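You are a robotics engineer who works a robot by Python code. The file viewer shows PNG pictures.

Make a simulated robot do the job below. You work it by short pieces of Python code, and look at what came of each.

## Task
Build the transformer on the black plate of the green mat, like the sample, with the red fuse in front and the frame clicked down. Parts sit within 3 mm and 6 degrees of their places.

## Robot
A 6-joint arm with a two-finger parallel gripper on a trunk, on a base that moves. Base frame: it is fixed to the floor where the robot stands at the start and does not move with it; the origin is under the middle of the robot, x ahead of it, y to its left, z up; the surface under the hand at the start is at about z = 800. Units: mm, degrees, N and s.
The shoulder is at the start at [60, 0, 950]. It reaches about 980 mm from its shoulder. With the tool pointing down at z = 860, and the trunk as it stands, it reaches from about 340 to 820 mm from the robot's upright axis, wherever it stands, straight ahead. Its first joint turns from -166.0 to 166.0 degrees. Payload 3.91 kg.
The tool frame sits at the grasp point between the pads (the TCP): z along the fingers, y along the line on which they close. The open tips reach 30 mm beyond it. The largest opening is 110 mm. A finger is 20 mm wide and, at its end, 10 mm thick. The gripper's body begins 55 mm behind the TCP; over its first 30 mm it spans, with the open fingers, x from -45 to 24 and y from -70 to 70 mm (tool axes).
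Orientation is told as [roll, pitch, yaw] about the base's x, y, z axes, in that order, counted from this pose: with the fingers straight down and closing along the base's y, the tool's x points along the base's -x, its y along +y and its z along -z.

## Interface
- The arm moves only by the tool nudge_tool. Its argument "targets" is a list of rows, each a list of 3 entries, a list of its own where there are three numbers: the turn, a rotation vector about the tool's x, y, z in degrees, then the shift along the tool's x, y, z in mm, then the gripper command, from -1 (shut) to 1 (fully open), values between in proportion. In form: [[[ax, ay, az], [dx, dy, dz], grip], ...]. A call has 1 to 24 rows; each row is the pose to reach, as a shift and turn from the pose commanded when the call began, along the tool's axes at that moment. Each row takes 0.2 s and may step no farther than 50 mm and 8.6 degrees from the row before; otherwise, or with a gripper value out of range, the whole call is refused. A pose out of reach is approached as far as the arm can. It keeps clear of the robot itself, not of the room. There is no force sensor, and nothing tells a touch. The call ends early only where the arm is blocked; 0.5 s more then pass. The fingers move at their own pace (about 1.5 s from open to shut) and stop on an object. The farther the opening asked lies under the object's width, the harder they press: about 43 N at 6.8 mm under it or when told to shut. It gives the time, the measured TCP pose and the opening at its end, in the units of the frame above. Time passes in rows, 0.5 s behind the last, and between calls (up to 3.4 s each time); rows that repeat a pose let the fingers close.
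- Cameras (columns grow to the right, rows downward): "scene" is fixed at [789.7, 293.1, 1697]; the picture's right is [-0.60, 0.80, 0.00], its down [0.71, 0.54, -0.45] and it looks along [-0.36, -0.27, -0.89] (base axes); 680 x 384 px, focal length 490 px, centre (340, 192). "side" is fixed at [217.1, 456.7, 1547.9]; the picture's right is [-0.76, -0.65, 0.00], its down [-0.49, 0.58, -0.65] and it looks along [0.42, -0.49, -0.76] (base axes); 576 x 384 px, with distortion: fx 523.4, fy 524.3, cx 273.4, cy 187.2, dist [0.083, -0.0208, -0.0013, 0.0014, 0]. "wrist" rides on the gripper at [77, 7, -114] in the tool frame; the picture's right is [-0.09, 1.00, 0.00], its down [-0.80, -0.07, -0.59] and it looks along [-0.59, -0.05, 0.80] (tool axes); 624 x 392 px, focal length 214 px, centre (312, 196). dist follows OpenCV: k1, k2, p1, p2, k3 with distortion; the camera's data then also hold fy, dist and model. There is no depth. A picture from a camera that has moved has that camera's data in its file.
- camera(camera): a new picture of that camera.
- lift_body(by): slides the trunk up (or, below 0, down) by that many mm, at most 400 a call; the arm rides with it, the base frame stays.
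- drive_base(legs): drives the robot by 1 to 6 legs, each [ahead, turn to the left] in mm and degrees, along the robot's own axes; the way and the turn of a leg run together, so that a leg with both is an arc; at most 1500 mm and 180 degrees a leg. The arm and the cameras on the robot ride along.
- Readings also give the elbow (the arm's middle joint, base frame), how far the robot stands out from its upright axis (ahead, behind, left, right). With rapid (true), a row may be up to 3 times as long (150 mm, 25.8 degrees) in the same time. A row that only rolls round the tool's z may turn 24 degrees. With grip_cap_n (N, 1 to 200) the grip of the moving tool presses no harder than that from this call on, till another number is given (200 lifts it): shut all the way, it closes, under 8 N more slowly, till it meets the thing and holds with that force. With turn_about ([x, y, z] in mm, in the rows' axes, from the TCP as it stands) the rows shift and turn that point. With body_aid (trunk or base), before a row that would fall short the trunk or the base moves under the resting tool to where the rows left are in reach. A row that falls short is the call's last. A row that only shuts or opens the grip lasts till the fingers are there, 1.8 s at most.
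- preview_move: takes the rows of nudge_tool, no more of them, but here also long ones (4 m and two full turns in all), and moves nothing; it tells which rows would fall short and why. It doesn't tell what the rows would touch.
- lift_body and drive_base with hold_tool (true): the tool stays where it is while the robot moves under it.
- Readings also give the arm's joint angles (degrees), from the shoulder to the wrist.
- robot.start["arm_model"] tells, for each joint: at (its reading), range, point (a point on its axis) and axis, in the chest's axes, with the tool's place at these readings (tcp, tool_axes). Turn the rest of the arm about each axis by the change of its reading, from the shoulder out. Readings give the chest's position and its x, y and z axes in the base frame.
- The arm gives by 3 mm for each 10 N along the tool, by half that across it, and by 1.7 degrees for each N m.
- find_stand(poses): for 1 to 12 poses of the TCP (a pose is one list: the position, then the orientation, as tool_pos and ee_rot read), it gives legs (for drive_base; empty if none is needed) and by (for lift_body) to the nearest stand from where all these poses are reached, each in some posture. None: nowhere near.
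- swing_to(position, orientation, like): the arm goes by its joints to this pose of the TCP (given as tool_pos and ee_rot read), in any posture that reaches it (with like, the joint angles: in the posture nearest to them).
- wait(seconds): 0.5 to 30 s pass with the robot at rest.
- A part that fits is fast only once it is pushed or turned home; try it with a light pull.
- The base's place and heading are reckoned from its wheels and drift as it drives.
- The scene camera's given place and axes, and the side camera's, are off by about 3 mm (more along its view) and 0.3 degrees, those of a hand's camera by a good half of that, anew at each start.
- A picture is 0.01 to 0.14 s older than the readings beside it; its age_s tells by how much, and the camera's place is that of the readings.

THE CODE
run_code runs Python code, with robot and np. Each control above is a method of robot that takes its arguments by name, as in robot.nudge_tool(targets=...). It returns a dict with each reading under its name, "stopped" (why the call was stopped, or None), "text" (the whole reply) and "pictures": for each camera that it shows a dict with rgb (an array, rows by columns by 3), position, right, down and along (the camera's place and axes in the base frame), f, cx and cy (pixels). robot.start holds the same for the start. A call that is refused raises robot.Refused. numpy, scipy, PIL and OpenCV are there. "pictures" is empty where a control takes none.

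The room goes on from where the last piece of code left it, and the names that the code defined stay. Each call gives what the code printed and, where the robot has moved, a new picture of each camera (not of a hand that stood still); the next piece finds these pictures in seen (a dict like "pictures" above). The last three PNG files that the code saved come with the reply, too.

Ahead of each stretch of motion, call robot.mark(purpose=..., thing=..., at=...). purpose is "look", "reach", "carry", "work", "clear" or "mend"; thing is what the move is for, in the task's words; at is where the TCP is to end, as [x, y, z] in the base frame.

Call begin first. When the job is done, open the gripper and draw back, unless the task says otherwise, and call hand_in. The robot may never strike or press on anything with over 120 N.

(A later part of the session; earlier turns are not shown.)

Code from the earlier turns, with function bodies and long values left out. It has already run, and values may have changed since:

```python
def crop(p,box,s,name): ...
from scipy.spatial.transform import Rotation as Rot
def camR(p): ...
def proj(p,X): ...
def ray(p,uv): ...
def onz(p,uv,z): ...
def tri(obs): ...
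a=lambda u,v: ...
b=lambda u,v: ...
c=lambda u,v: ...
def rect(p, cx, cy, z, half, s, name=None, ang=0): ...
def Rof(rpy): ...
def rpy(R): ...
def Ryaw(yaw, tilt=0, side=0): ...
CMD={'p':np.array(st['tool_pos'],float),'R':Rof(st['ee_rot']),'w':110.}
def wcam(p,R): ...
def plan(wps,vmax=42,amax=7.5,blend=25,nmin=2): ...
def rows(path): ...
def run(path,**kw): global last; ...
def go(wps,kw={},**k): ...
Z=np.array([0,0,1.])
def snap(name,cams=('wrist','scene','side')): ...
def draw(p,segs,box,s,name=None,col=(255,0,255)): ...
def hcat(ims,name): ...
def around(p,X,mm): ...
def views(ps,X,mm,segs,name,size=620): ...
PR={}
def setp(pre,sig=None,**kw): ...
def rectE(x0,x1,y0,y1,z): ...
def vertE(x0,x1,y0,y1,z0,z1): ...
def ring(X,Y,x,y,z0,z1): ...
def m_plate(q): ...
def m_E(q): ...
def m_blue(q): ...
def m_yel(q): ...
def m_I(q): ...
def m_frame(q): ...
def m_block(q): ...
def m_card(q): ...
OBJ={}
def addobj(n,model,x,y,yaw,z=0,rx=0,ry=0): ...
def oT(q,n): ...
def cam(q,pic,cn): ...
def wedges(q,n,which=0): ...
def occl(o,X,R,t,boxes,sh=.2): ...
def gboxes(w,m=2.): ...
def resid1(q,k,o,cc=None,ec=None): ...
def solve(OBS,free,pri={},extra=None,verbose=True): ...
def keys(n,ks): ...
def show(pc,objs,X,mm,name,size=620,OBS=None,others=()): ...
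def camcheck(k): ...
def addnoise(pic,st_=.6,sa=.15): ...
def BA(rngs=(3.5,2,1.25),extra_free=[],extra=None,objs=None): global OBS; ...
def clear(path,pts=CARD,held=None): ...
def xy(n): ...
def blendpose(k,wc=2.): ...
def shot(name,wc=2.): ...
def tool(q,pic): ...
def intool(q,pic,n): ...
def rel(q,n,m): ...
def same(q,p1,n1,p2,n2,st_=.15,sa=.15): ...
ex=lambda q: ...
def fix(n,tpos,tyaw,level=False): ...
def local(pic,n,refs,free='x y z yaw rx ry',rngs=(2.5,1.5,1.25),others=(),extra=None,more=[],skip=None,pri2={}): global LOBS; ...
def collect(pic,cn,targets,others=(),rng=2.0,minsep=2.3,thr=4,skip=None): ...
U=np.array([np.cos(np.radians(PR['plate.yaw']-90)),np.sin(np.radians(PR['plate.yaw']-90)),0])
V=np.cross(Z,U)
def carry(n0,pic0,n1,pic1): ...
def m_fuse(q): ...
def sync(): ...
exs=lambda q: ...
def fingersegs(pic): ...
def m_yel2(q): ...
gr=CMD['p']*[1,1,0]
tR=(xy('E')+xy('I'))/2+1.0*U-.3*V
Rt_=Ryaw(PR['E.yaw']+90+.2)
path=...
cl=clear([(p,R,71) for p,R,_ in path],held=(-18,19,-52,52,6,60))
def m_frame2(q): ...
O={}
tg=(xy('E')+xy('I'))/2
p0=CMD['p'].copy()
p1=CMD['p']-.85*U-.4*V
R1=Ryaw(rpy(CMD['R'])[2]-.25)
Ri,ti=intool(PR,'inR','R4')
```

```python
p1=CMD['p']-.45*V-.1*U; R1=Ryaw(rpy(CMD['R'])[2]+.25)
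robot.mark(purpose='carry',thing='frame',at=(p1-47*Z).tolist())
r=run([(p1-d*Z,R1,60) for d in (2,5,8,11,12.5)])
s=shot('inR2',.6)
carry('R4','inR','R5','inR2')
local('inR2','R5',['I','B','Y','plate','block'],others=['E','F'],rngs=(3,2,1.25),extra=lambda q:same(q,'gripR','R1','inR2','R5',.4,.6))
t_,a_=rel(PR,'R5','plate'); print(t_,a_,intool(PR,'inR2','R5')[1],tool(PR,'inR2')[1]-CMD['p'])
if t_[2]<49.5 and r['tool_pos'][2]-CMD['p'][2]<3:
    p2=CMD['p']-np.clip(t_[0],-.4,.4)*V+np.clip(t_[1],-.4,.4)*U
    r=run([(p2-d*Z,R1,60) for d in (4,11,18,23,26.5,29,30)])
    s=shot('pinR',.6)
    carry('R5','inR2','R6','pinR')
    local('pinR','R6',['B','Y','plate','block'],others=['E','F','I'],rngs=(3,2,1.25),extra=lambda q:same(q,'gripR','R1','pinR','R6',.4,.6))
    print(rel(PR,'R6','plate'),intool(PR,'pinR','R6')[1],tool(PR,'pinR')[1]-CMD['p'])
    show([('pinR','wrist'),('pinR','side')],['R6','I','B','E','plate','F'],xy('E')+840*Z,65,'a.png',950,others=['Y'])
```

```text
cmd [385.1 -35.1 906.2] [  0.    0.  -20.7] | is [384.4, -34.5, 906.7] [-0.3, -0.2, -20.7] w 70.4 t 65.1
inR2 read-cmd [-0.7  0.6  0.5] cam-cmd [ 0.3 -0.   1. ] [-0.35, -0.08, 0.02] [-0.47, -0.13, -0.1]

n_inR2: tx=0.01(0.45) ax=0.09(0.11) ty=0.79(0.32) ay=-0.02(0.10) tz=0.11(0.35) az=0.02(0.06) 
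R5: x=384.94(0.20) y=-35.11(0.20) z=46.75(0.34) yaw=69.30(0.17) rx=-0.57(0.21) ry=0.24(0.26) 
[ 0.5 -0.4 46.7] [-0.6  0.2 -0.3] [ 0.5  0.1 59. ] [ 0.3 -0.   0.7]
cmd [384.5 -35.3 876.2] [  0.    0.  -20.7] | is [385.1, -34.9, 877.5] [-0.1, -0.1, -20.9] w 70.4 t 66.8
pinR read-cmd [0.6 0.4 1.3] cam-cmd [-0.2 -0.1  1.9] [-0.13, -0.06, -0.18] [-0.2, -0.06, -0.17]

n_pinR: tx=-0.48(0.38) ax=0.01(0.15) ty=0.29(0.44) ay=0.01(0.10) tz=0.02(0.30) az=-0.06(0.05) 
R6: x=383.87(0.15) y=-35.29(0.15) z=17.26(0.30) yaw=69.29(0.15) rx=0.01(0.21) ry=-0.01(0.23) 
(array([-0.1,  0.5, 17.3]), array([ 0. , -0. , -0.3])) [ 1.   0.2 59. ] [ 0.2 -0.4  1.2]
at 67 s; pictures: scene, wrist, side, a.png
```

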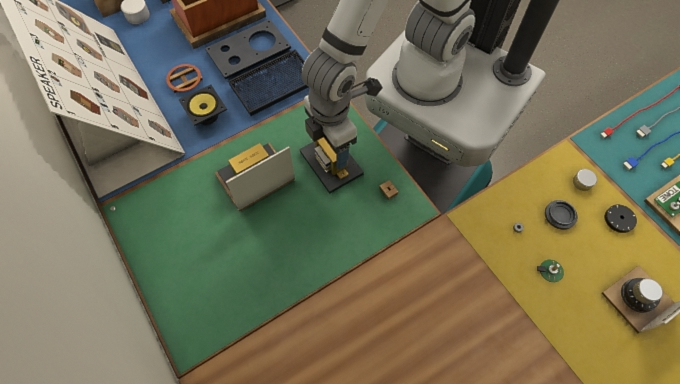

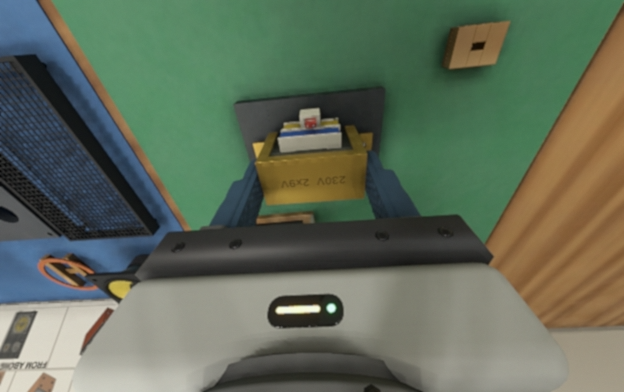

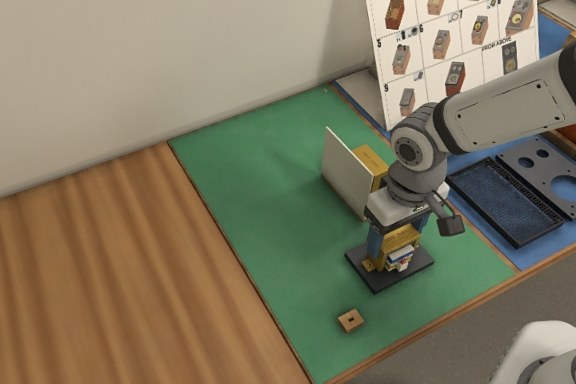

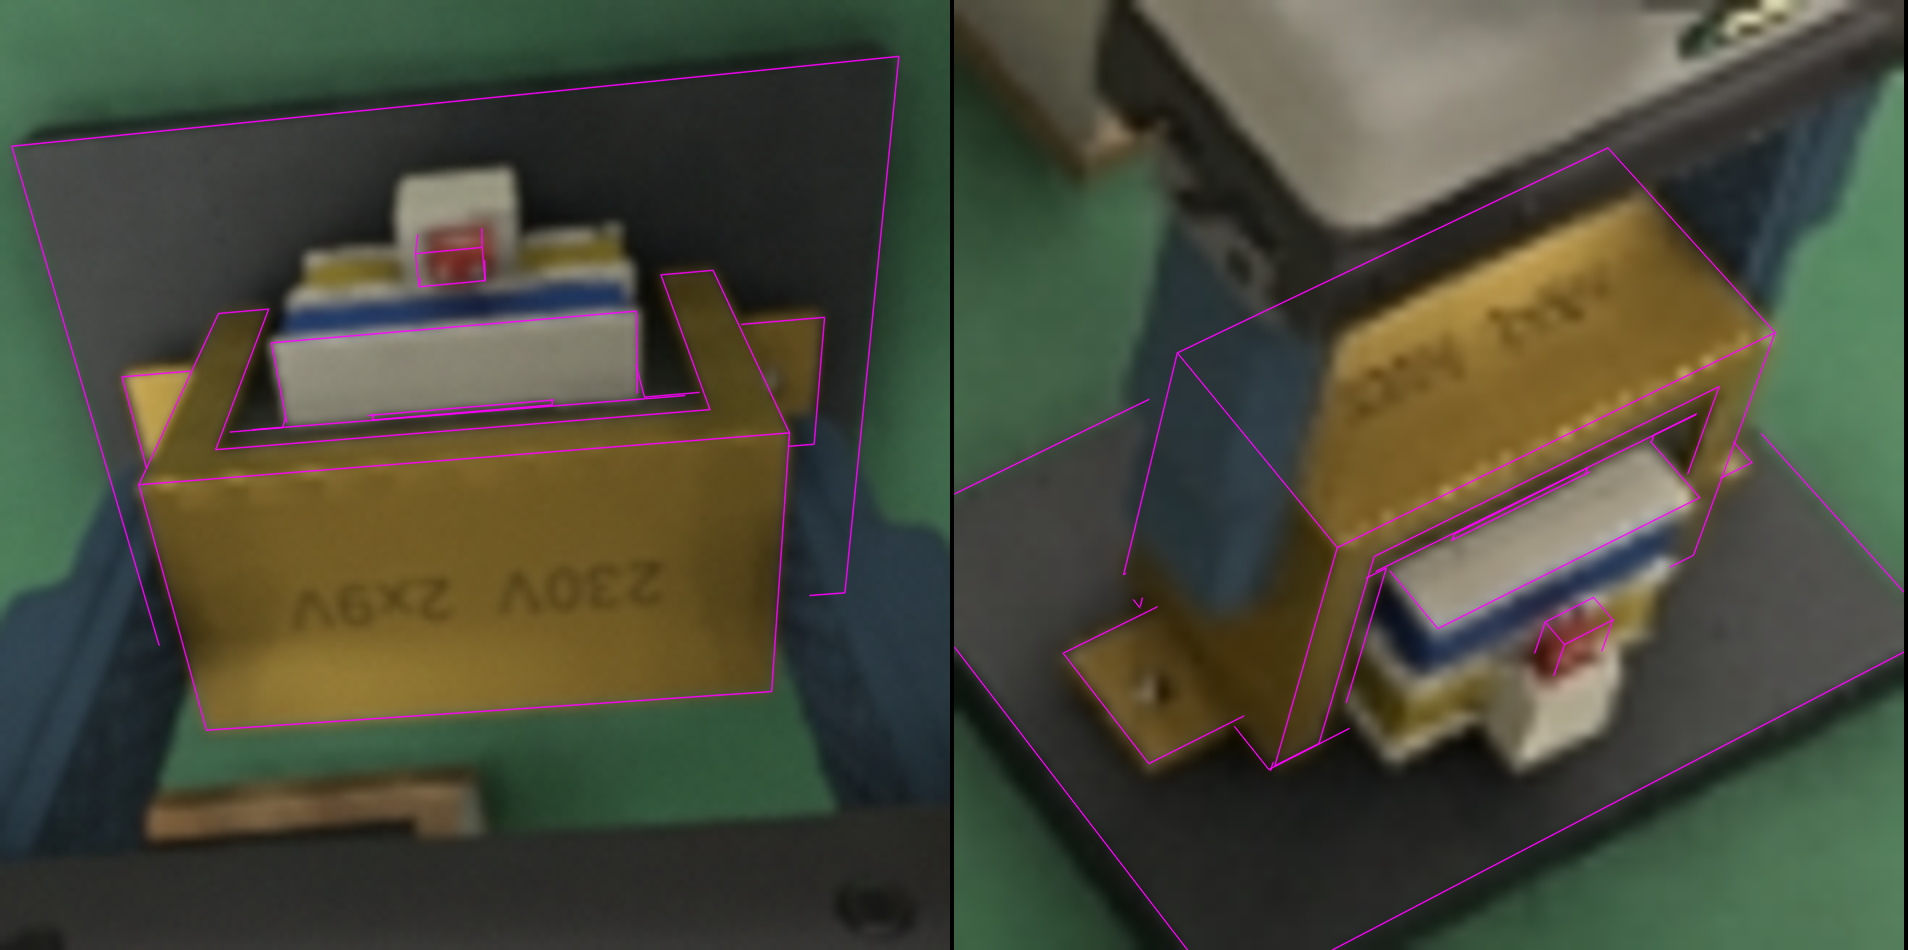

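```python
p1=CMD['p']+.2*U; R1=Ryaw(rpy(CMD['R'])[2]+.15); zseat=p1[2]-4.5
robot.mark(purpose='work',thing='frame',at=(p1-5*Z).tolist())
r=run([(p1-d*Z,R1,60) for d in (2.5,5,7.5,10,12.5,14)])
s=shot('pressR',0.01)
carry('R6','pinR','R7','pressR')
local('pressR','R7',['B','Y','plate','block'],others=['E','F','I'],rngs=(3,2,1.25),extra=lambda q:same(q,'gripR','R1','pressR','R7',2,1))
print(rel(PR,'R7','plate'),intool(PR,'pressR','R7')[1],tool(PR,'pressR')[1]-CMD['p'])
show([('pressR','wrist'),('pressR','side')],['R7','I','B','E','plate','F'],xy('E')+840*Z,65,'a.png',950,others=['Y'])
```

```text
cmd [384.7 -35.4 862.2] [  0.    0.  -20.6] | is [384.6, -35.3, 873.1] [0.0, -0.1, -20.7] w 70.4 t 68.3
pressR read-cmd [-0.1  0.1 10.9] cam-cmd [ 1.6 -1.  12.1] [-0.04, -0.09, -0.13] [0.0, -0.18, -0.01]

n_pressR: tx=-0.37(0.35) ax=0.11(0.15) ty=-0.37(0.43) ay=0.04(0.09) tz=0.94(0.28) az=-0.16(0.05) 
R7: x=384.56(0.17) y=-35.59(0.16) z=12.69(0.30) yaw=69.76(0.17) rx=-0.40(0.23) ry=-0.09(0.24) 
(array([-0.1, -0.3, 12.7]), array([-0.4, -0.1,  0.2])) [ 0.9  0.2 58.7] [ 0.6 -0.7 10.3]
at 68 s; pictures: scene, wrist, side, a.png
```

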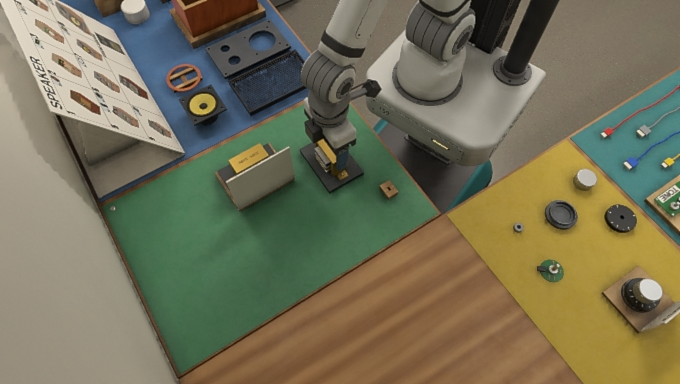

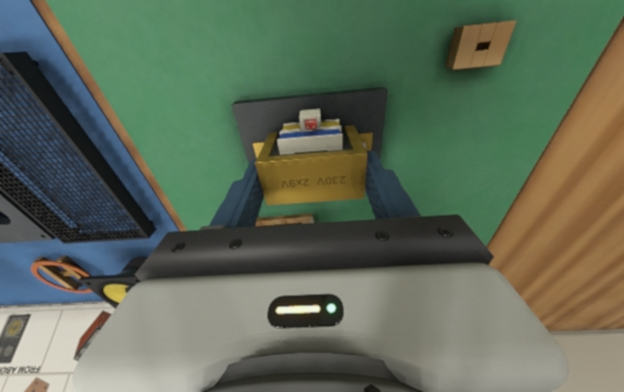

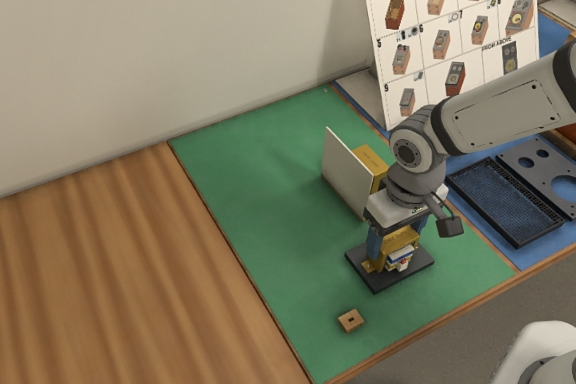

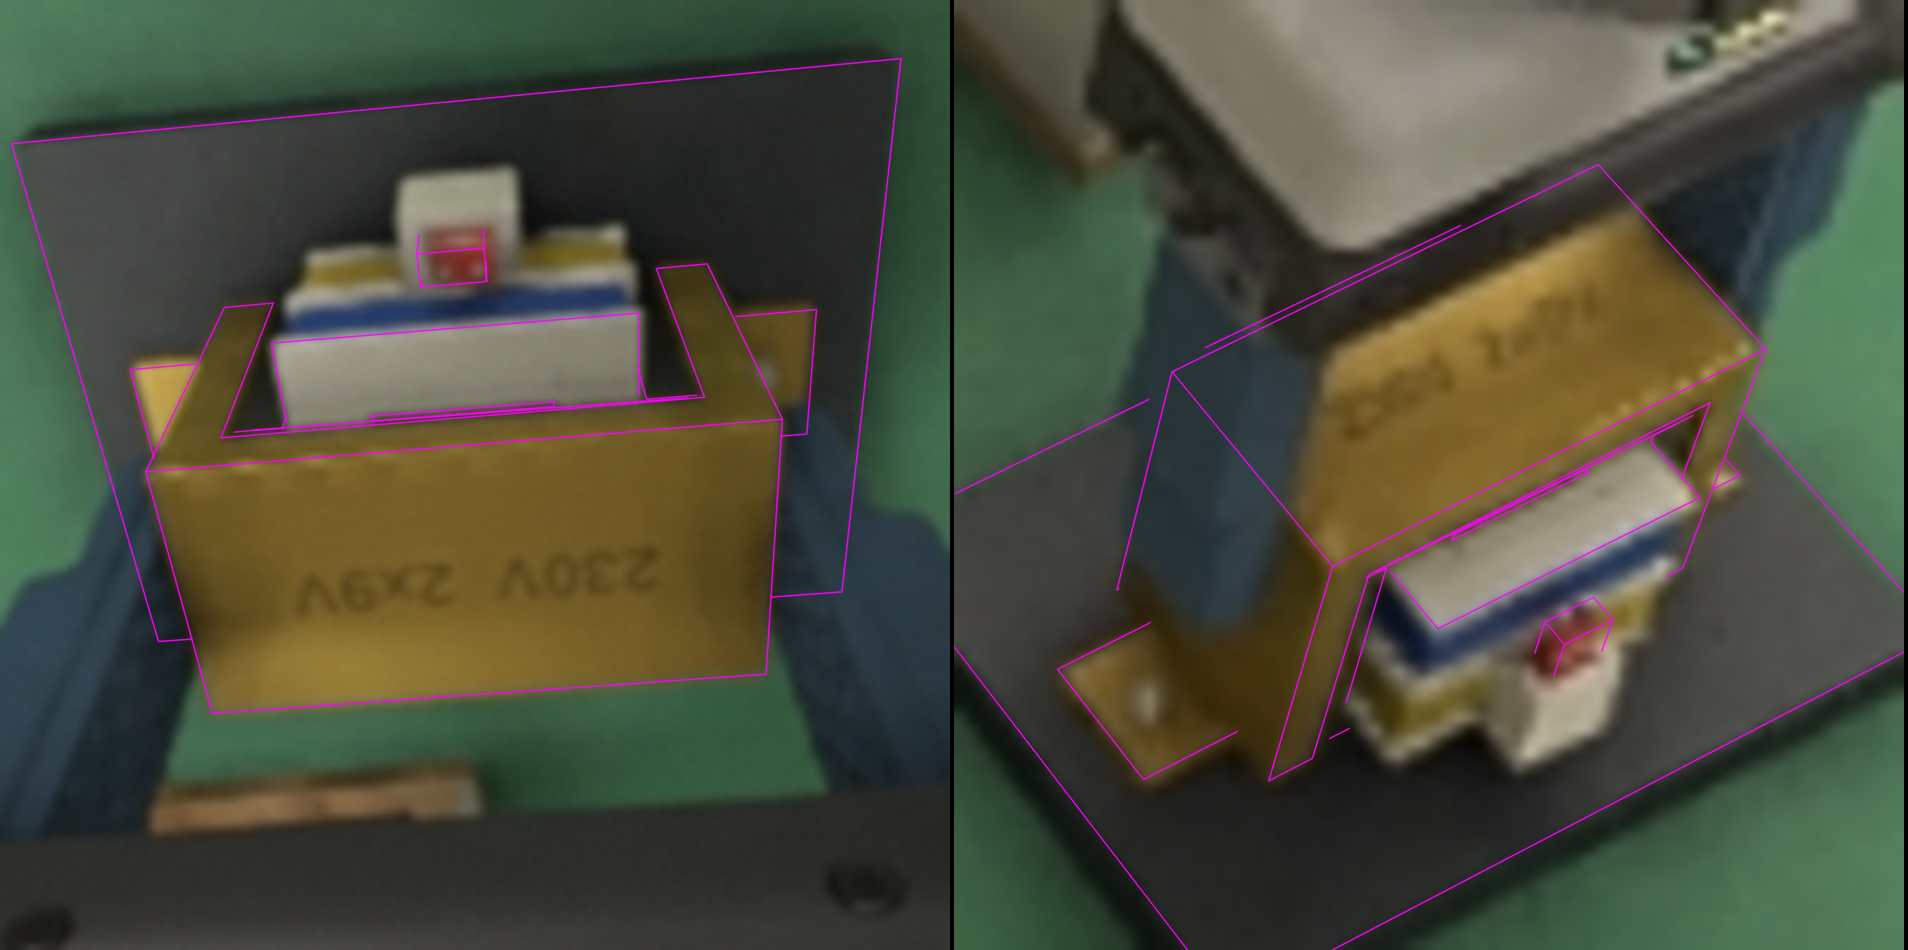

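```python
p1=CMD['p'].copy(); R1=CMD['R']
robot.mark(purpose='work',thing='frame',at=[p1[0],p1[1],875.8])
r=run([(np.array([p1[0],p1[1],z]),R1,60) for z in (866,870.5,873.5,875.2,875.8)])
s=shot('pullR',0.01)
carry('R7','pressR','R8','pullR')
local('pullR','R8',['B','Y','plate','block'],others=['E','F','I'],rngs=(3,2,1.25),extra=lambda q:same(q,'gripR','R1','pullR','R8',2,1))
print(rel(PR,'R8','plate'),intool(PR,'pullR','R8')[1],tool(PR,'pullR')[1]-CMD['p'])
show([('pullR','wrist'),('pullR','side')],['R8','I','B','E','plate','F'],xy('E')+840*Z,65,'a.png',950,others=['Y'])
```

```text
cmd [384.7 -35.4 875.8] [  0.    0.  -20.6] | is [384.6, -35.2, 873.1] [0.0, -0.1, -20.7] w 70.4 t 69.4
pullR read-cmd [-0.1  0.2 -2.7] cam-cmd [ 1.5 -1.  -1.5] [-0.04, -0.09, -0.13] [-0.01, -0.16, -0.01]

n_pullR: tx=-0.34(0.35) ax=0.08(0.15) ty=-0.50(0.42) ay=0.04(0.09) tz=1.03(0.27) az=-0.17(0.05) 
R8: x=384.58(0.17) y=-35.50(0.16) z=12.66(0.29) yaw=69.83(0.17) rx=-0.41(0.22) ry=-0.14(0.24) 
(array([-0. , -0.3, 12.7]), array([-0.4, -0.1,  0.3])) [ 1.   0.3 58.7] [ 0.6 -0.6 -3.3]
at 69 s; pictures: scene, wrist, side, a.png
```

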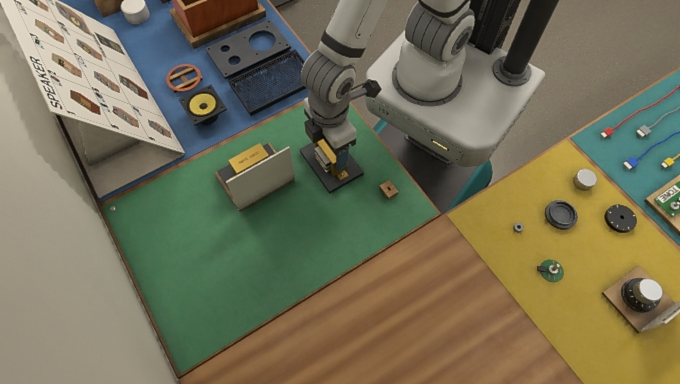

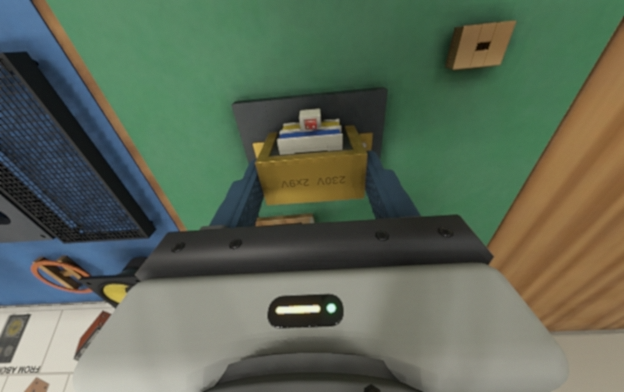

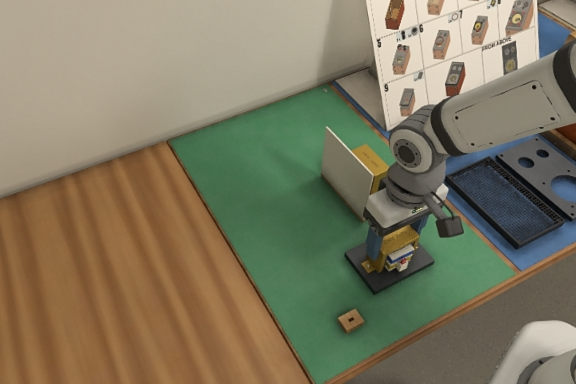

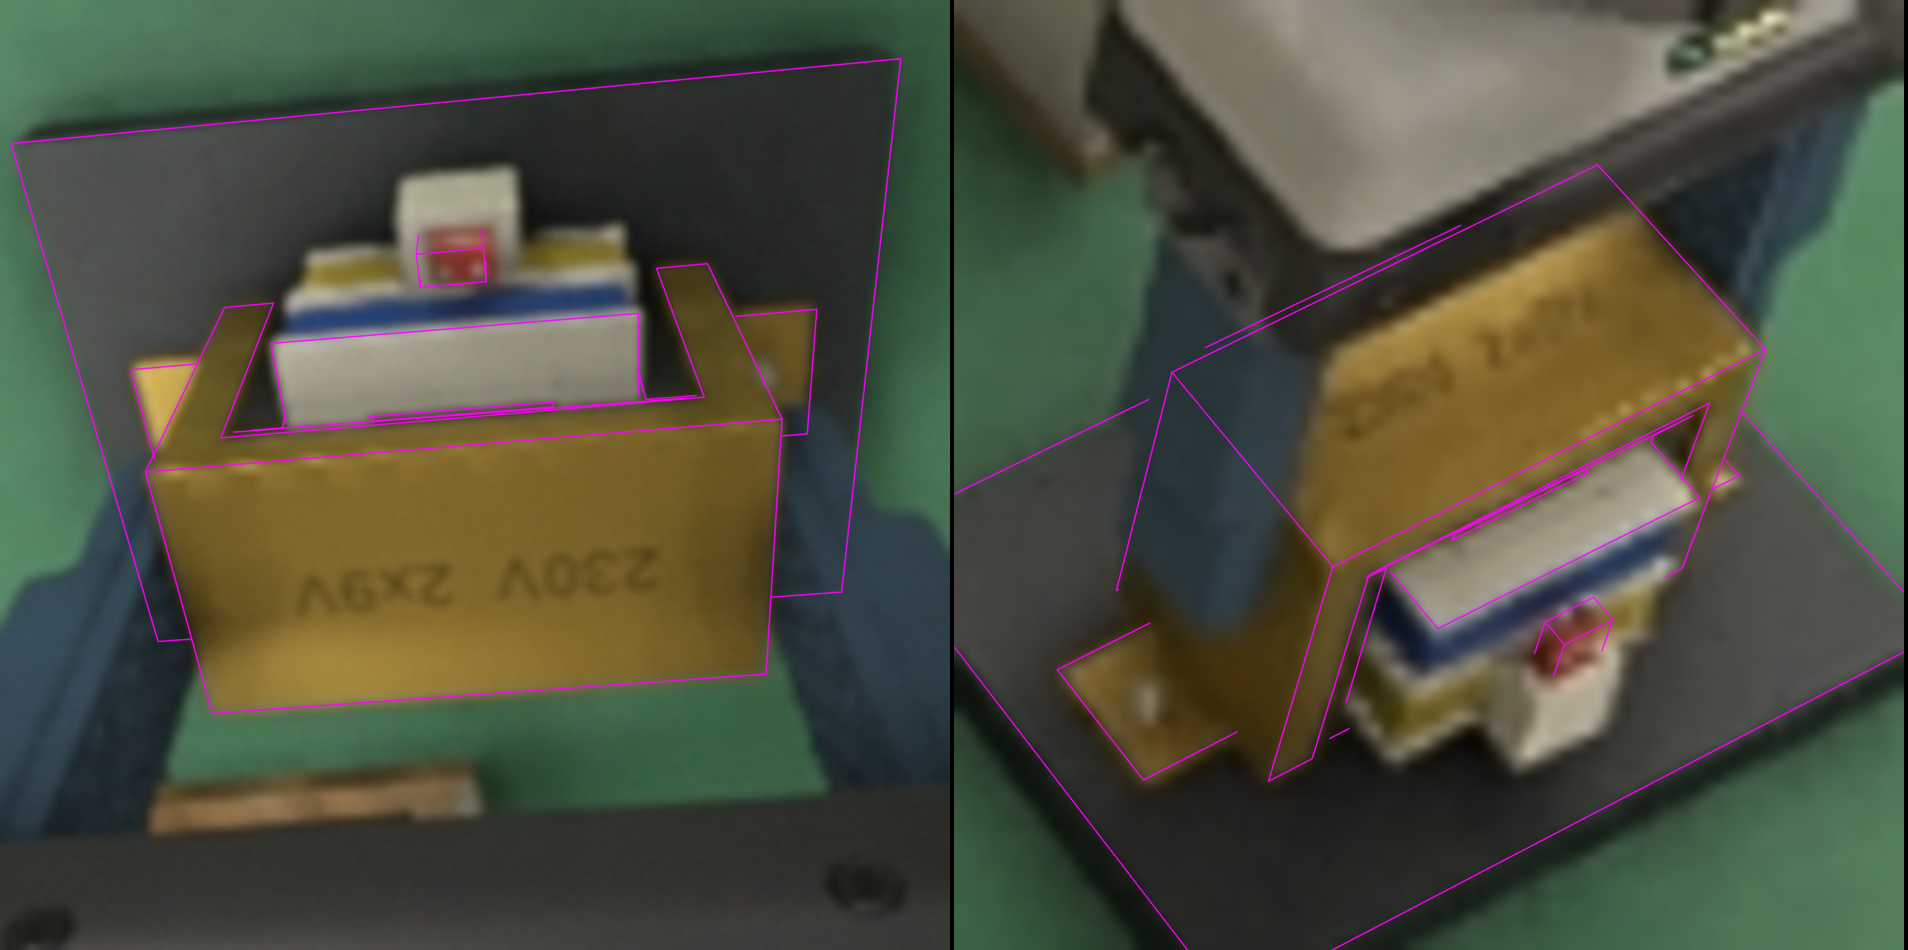

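```python
p1=CMD['p'].copy(); p1[2]=872.6; R1=CMD['R']
end=p1+[0,0,105]-15*U
robot.mark(purpose='clear',thing='frame',at=end.tolist())
keep=dict(CMD); CMD['p']=p1; CMD['w']=86.
up=plan([(p1+50*Z,R1,100),(end,R1,110)],vmax=36)+[(end,R1,110)]
CMD.update(keep)
print(clear(up))
r=run([(p1,R1,60),(p1,R1,86)]+up)
s=shot('end',.6)
addobj('R',m_frame2,*xy('R8')[:2],PR['R8.yaw'],z=12.3)
local('end',None,['plate','block','B','Y'],others=['E','F','I','R'])
for rg in (1.5,1.25):
    O={}
    for cn in ('wrist','side','scene'): O.update(collect('end',cn,['R'],['E','I','B','Y','plate','card'],rng=rg))
    solve(O,keys('R','x y z yaw rx ry'),verbose=rg<1.4)
for n in ('R','E','Y','B','I'): print(n,rel(PR,n,'plate'))
show([('end','wrist'),('end','side'),('end','scene')],['R','B','Y','plate','F'],xy('E')+835*Z,70,'a.png',640,others=['E','I'])
views([cam(PR,'end',c_) for c_ in ('wrist','side')],xy('E')+835*Z,65,[],'b.png',900)
```

```text
[ 42.  60.  89.  99. 104. 104.]
cmd [370.7 -30.2 977.6] [  0.    0.  -20.6] | is [370.7, -29.2, 977.5] [0.1, -0.3, -20.5] w 108.2 t 71.6
end read-cmd [ 0.   1.  -0.1] cam-cmd [1.3 0.6 1.3] [-0.01, -0.32, 0.07] [-0.1, -0.34, -0.04]

n_end: tx=-0.43(0.70) ax=0.11(0.13) ty=-0.57(0.64) ay=0.02(0.12) tz=0.49(0.39) az=-0.14(0.09) 

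R: x=384.46(0.20) y=-35.10(0.19) z=12.13(0.28) yaw=69.85(0.19) rx=0.42(0.25) ry=-0.61(0.23) 
R (array([ 0.3, -0. , 12.1]), array([ 0.4, -0.6,  0.3]))
E (array([-0.2,  0.1,  8.1]), array([  0. ,   0. , 179.9]))
Y (array([ 0.4, -0.1, 19.1]), array([ 0. ,  0. , -0.3]))
B (array([-0.4, -0.1, 35.1]), array([ 0. ,  0. , -0.2]))
I (array([ 0.3,  0.1, 52. ]), array([ 0. ,  0. , -0.5]))
at 72 s; pictures: scene, wrist, side, a.png, b.png
```

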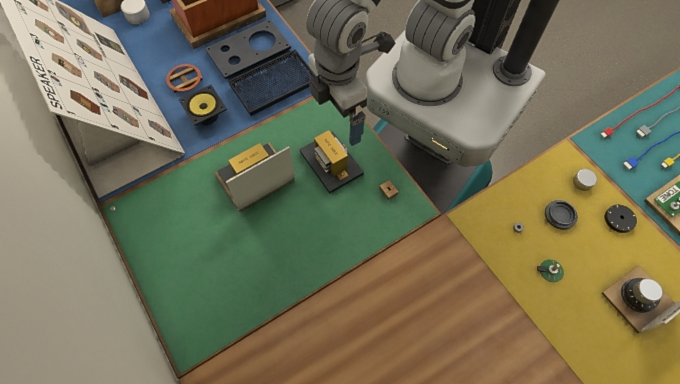

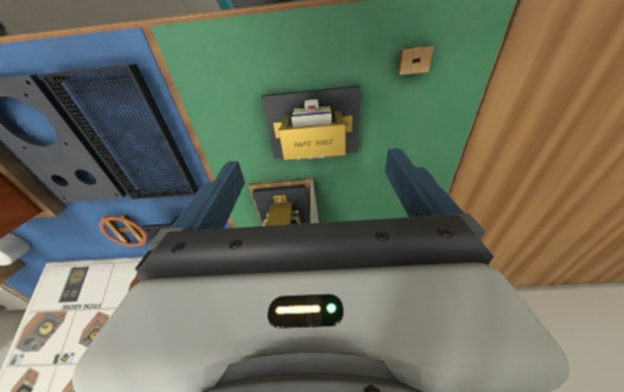

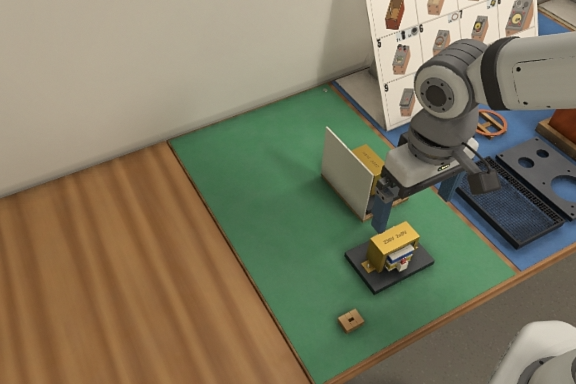

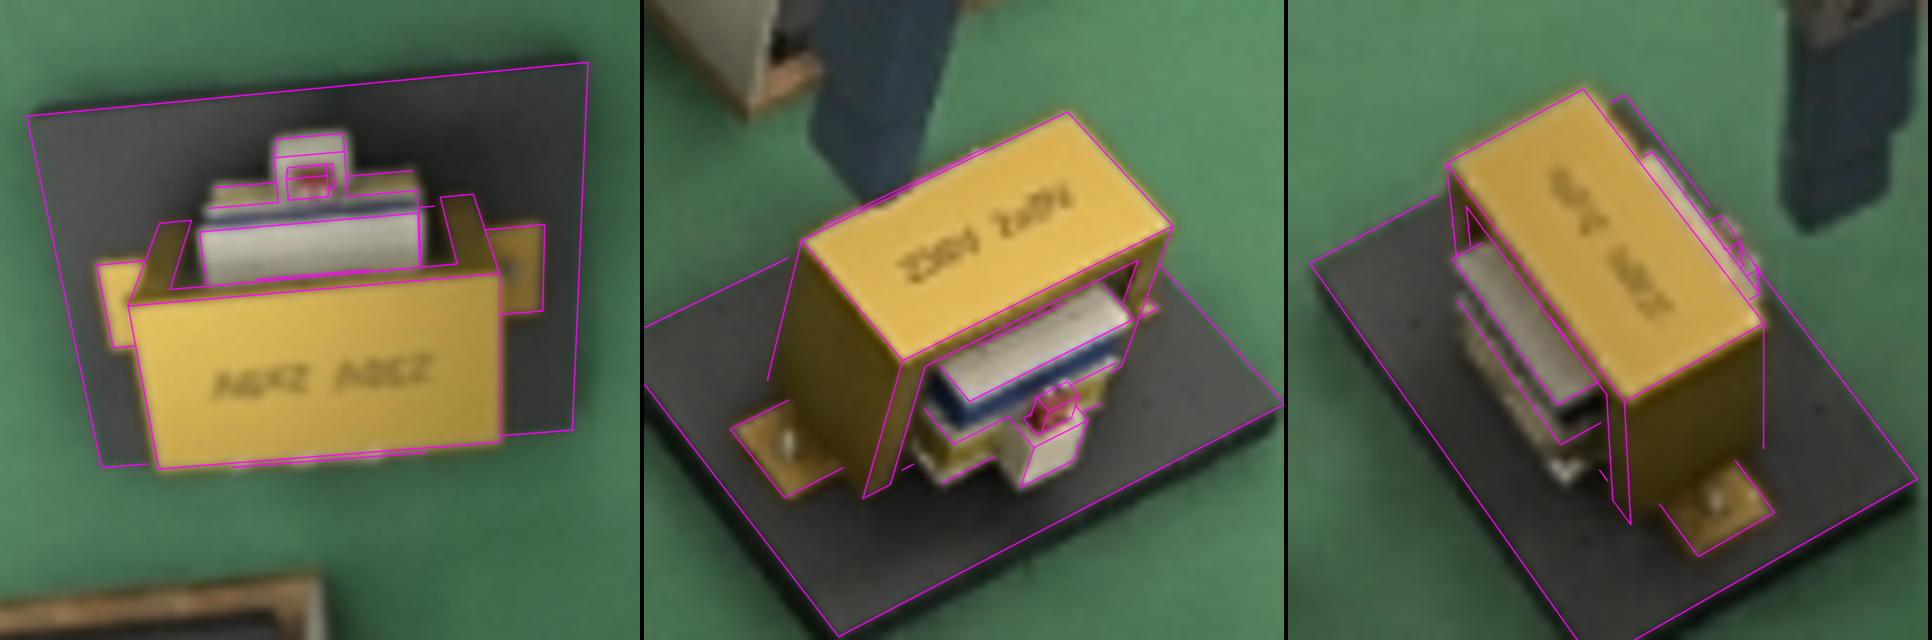

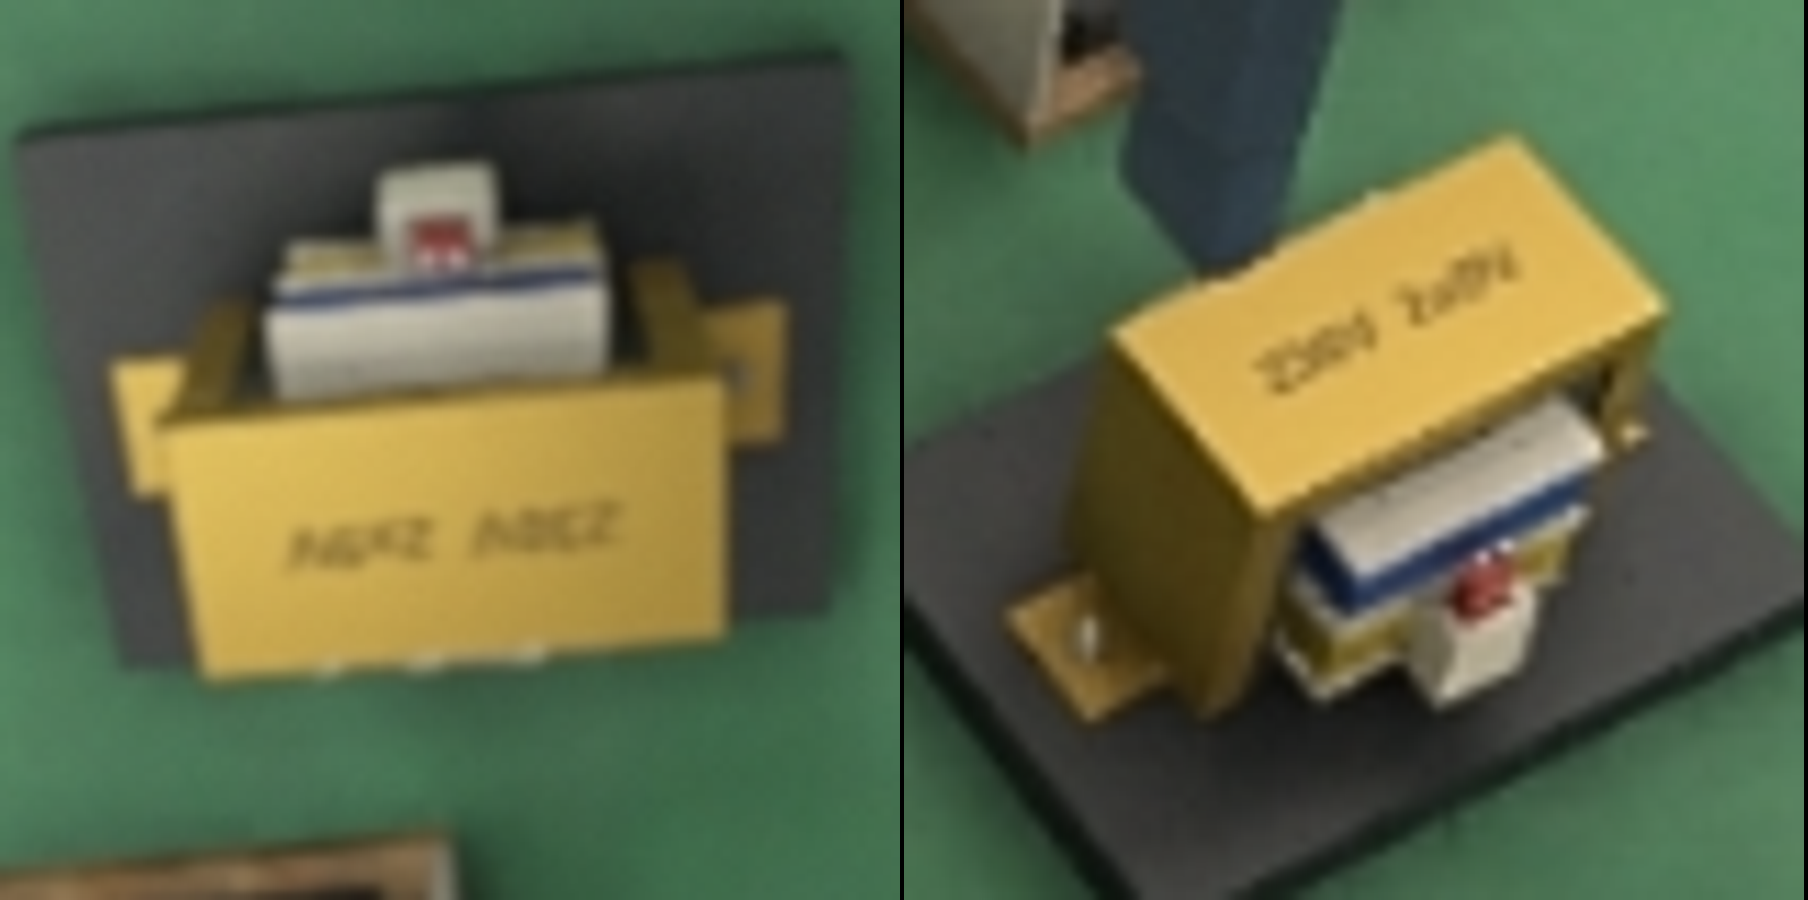

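Request:
hand_in()

```text
Handed in.
```

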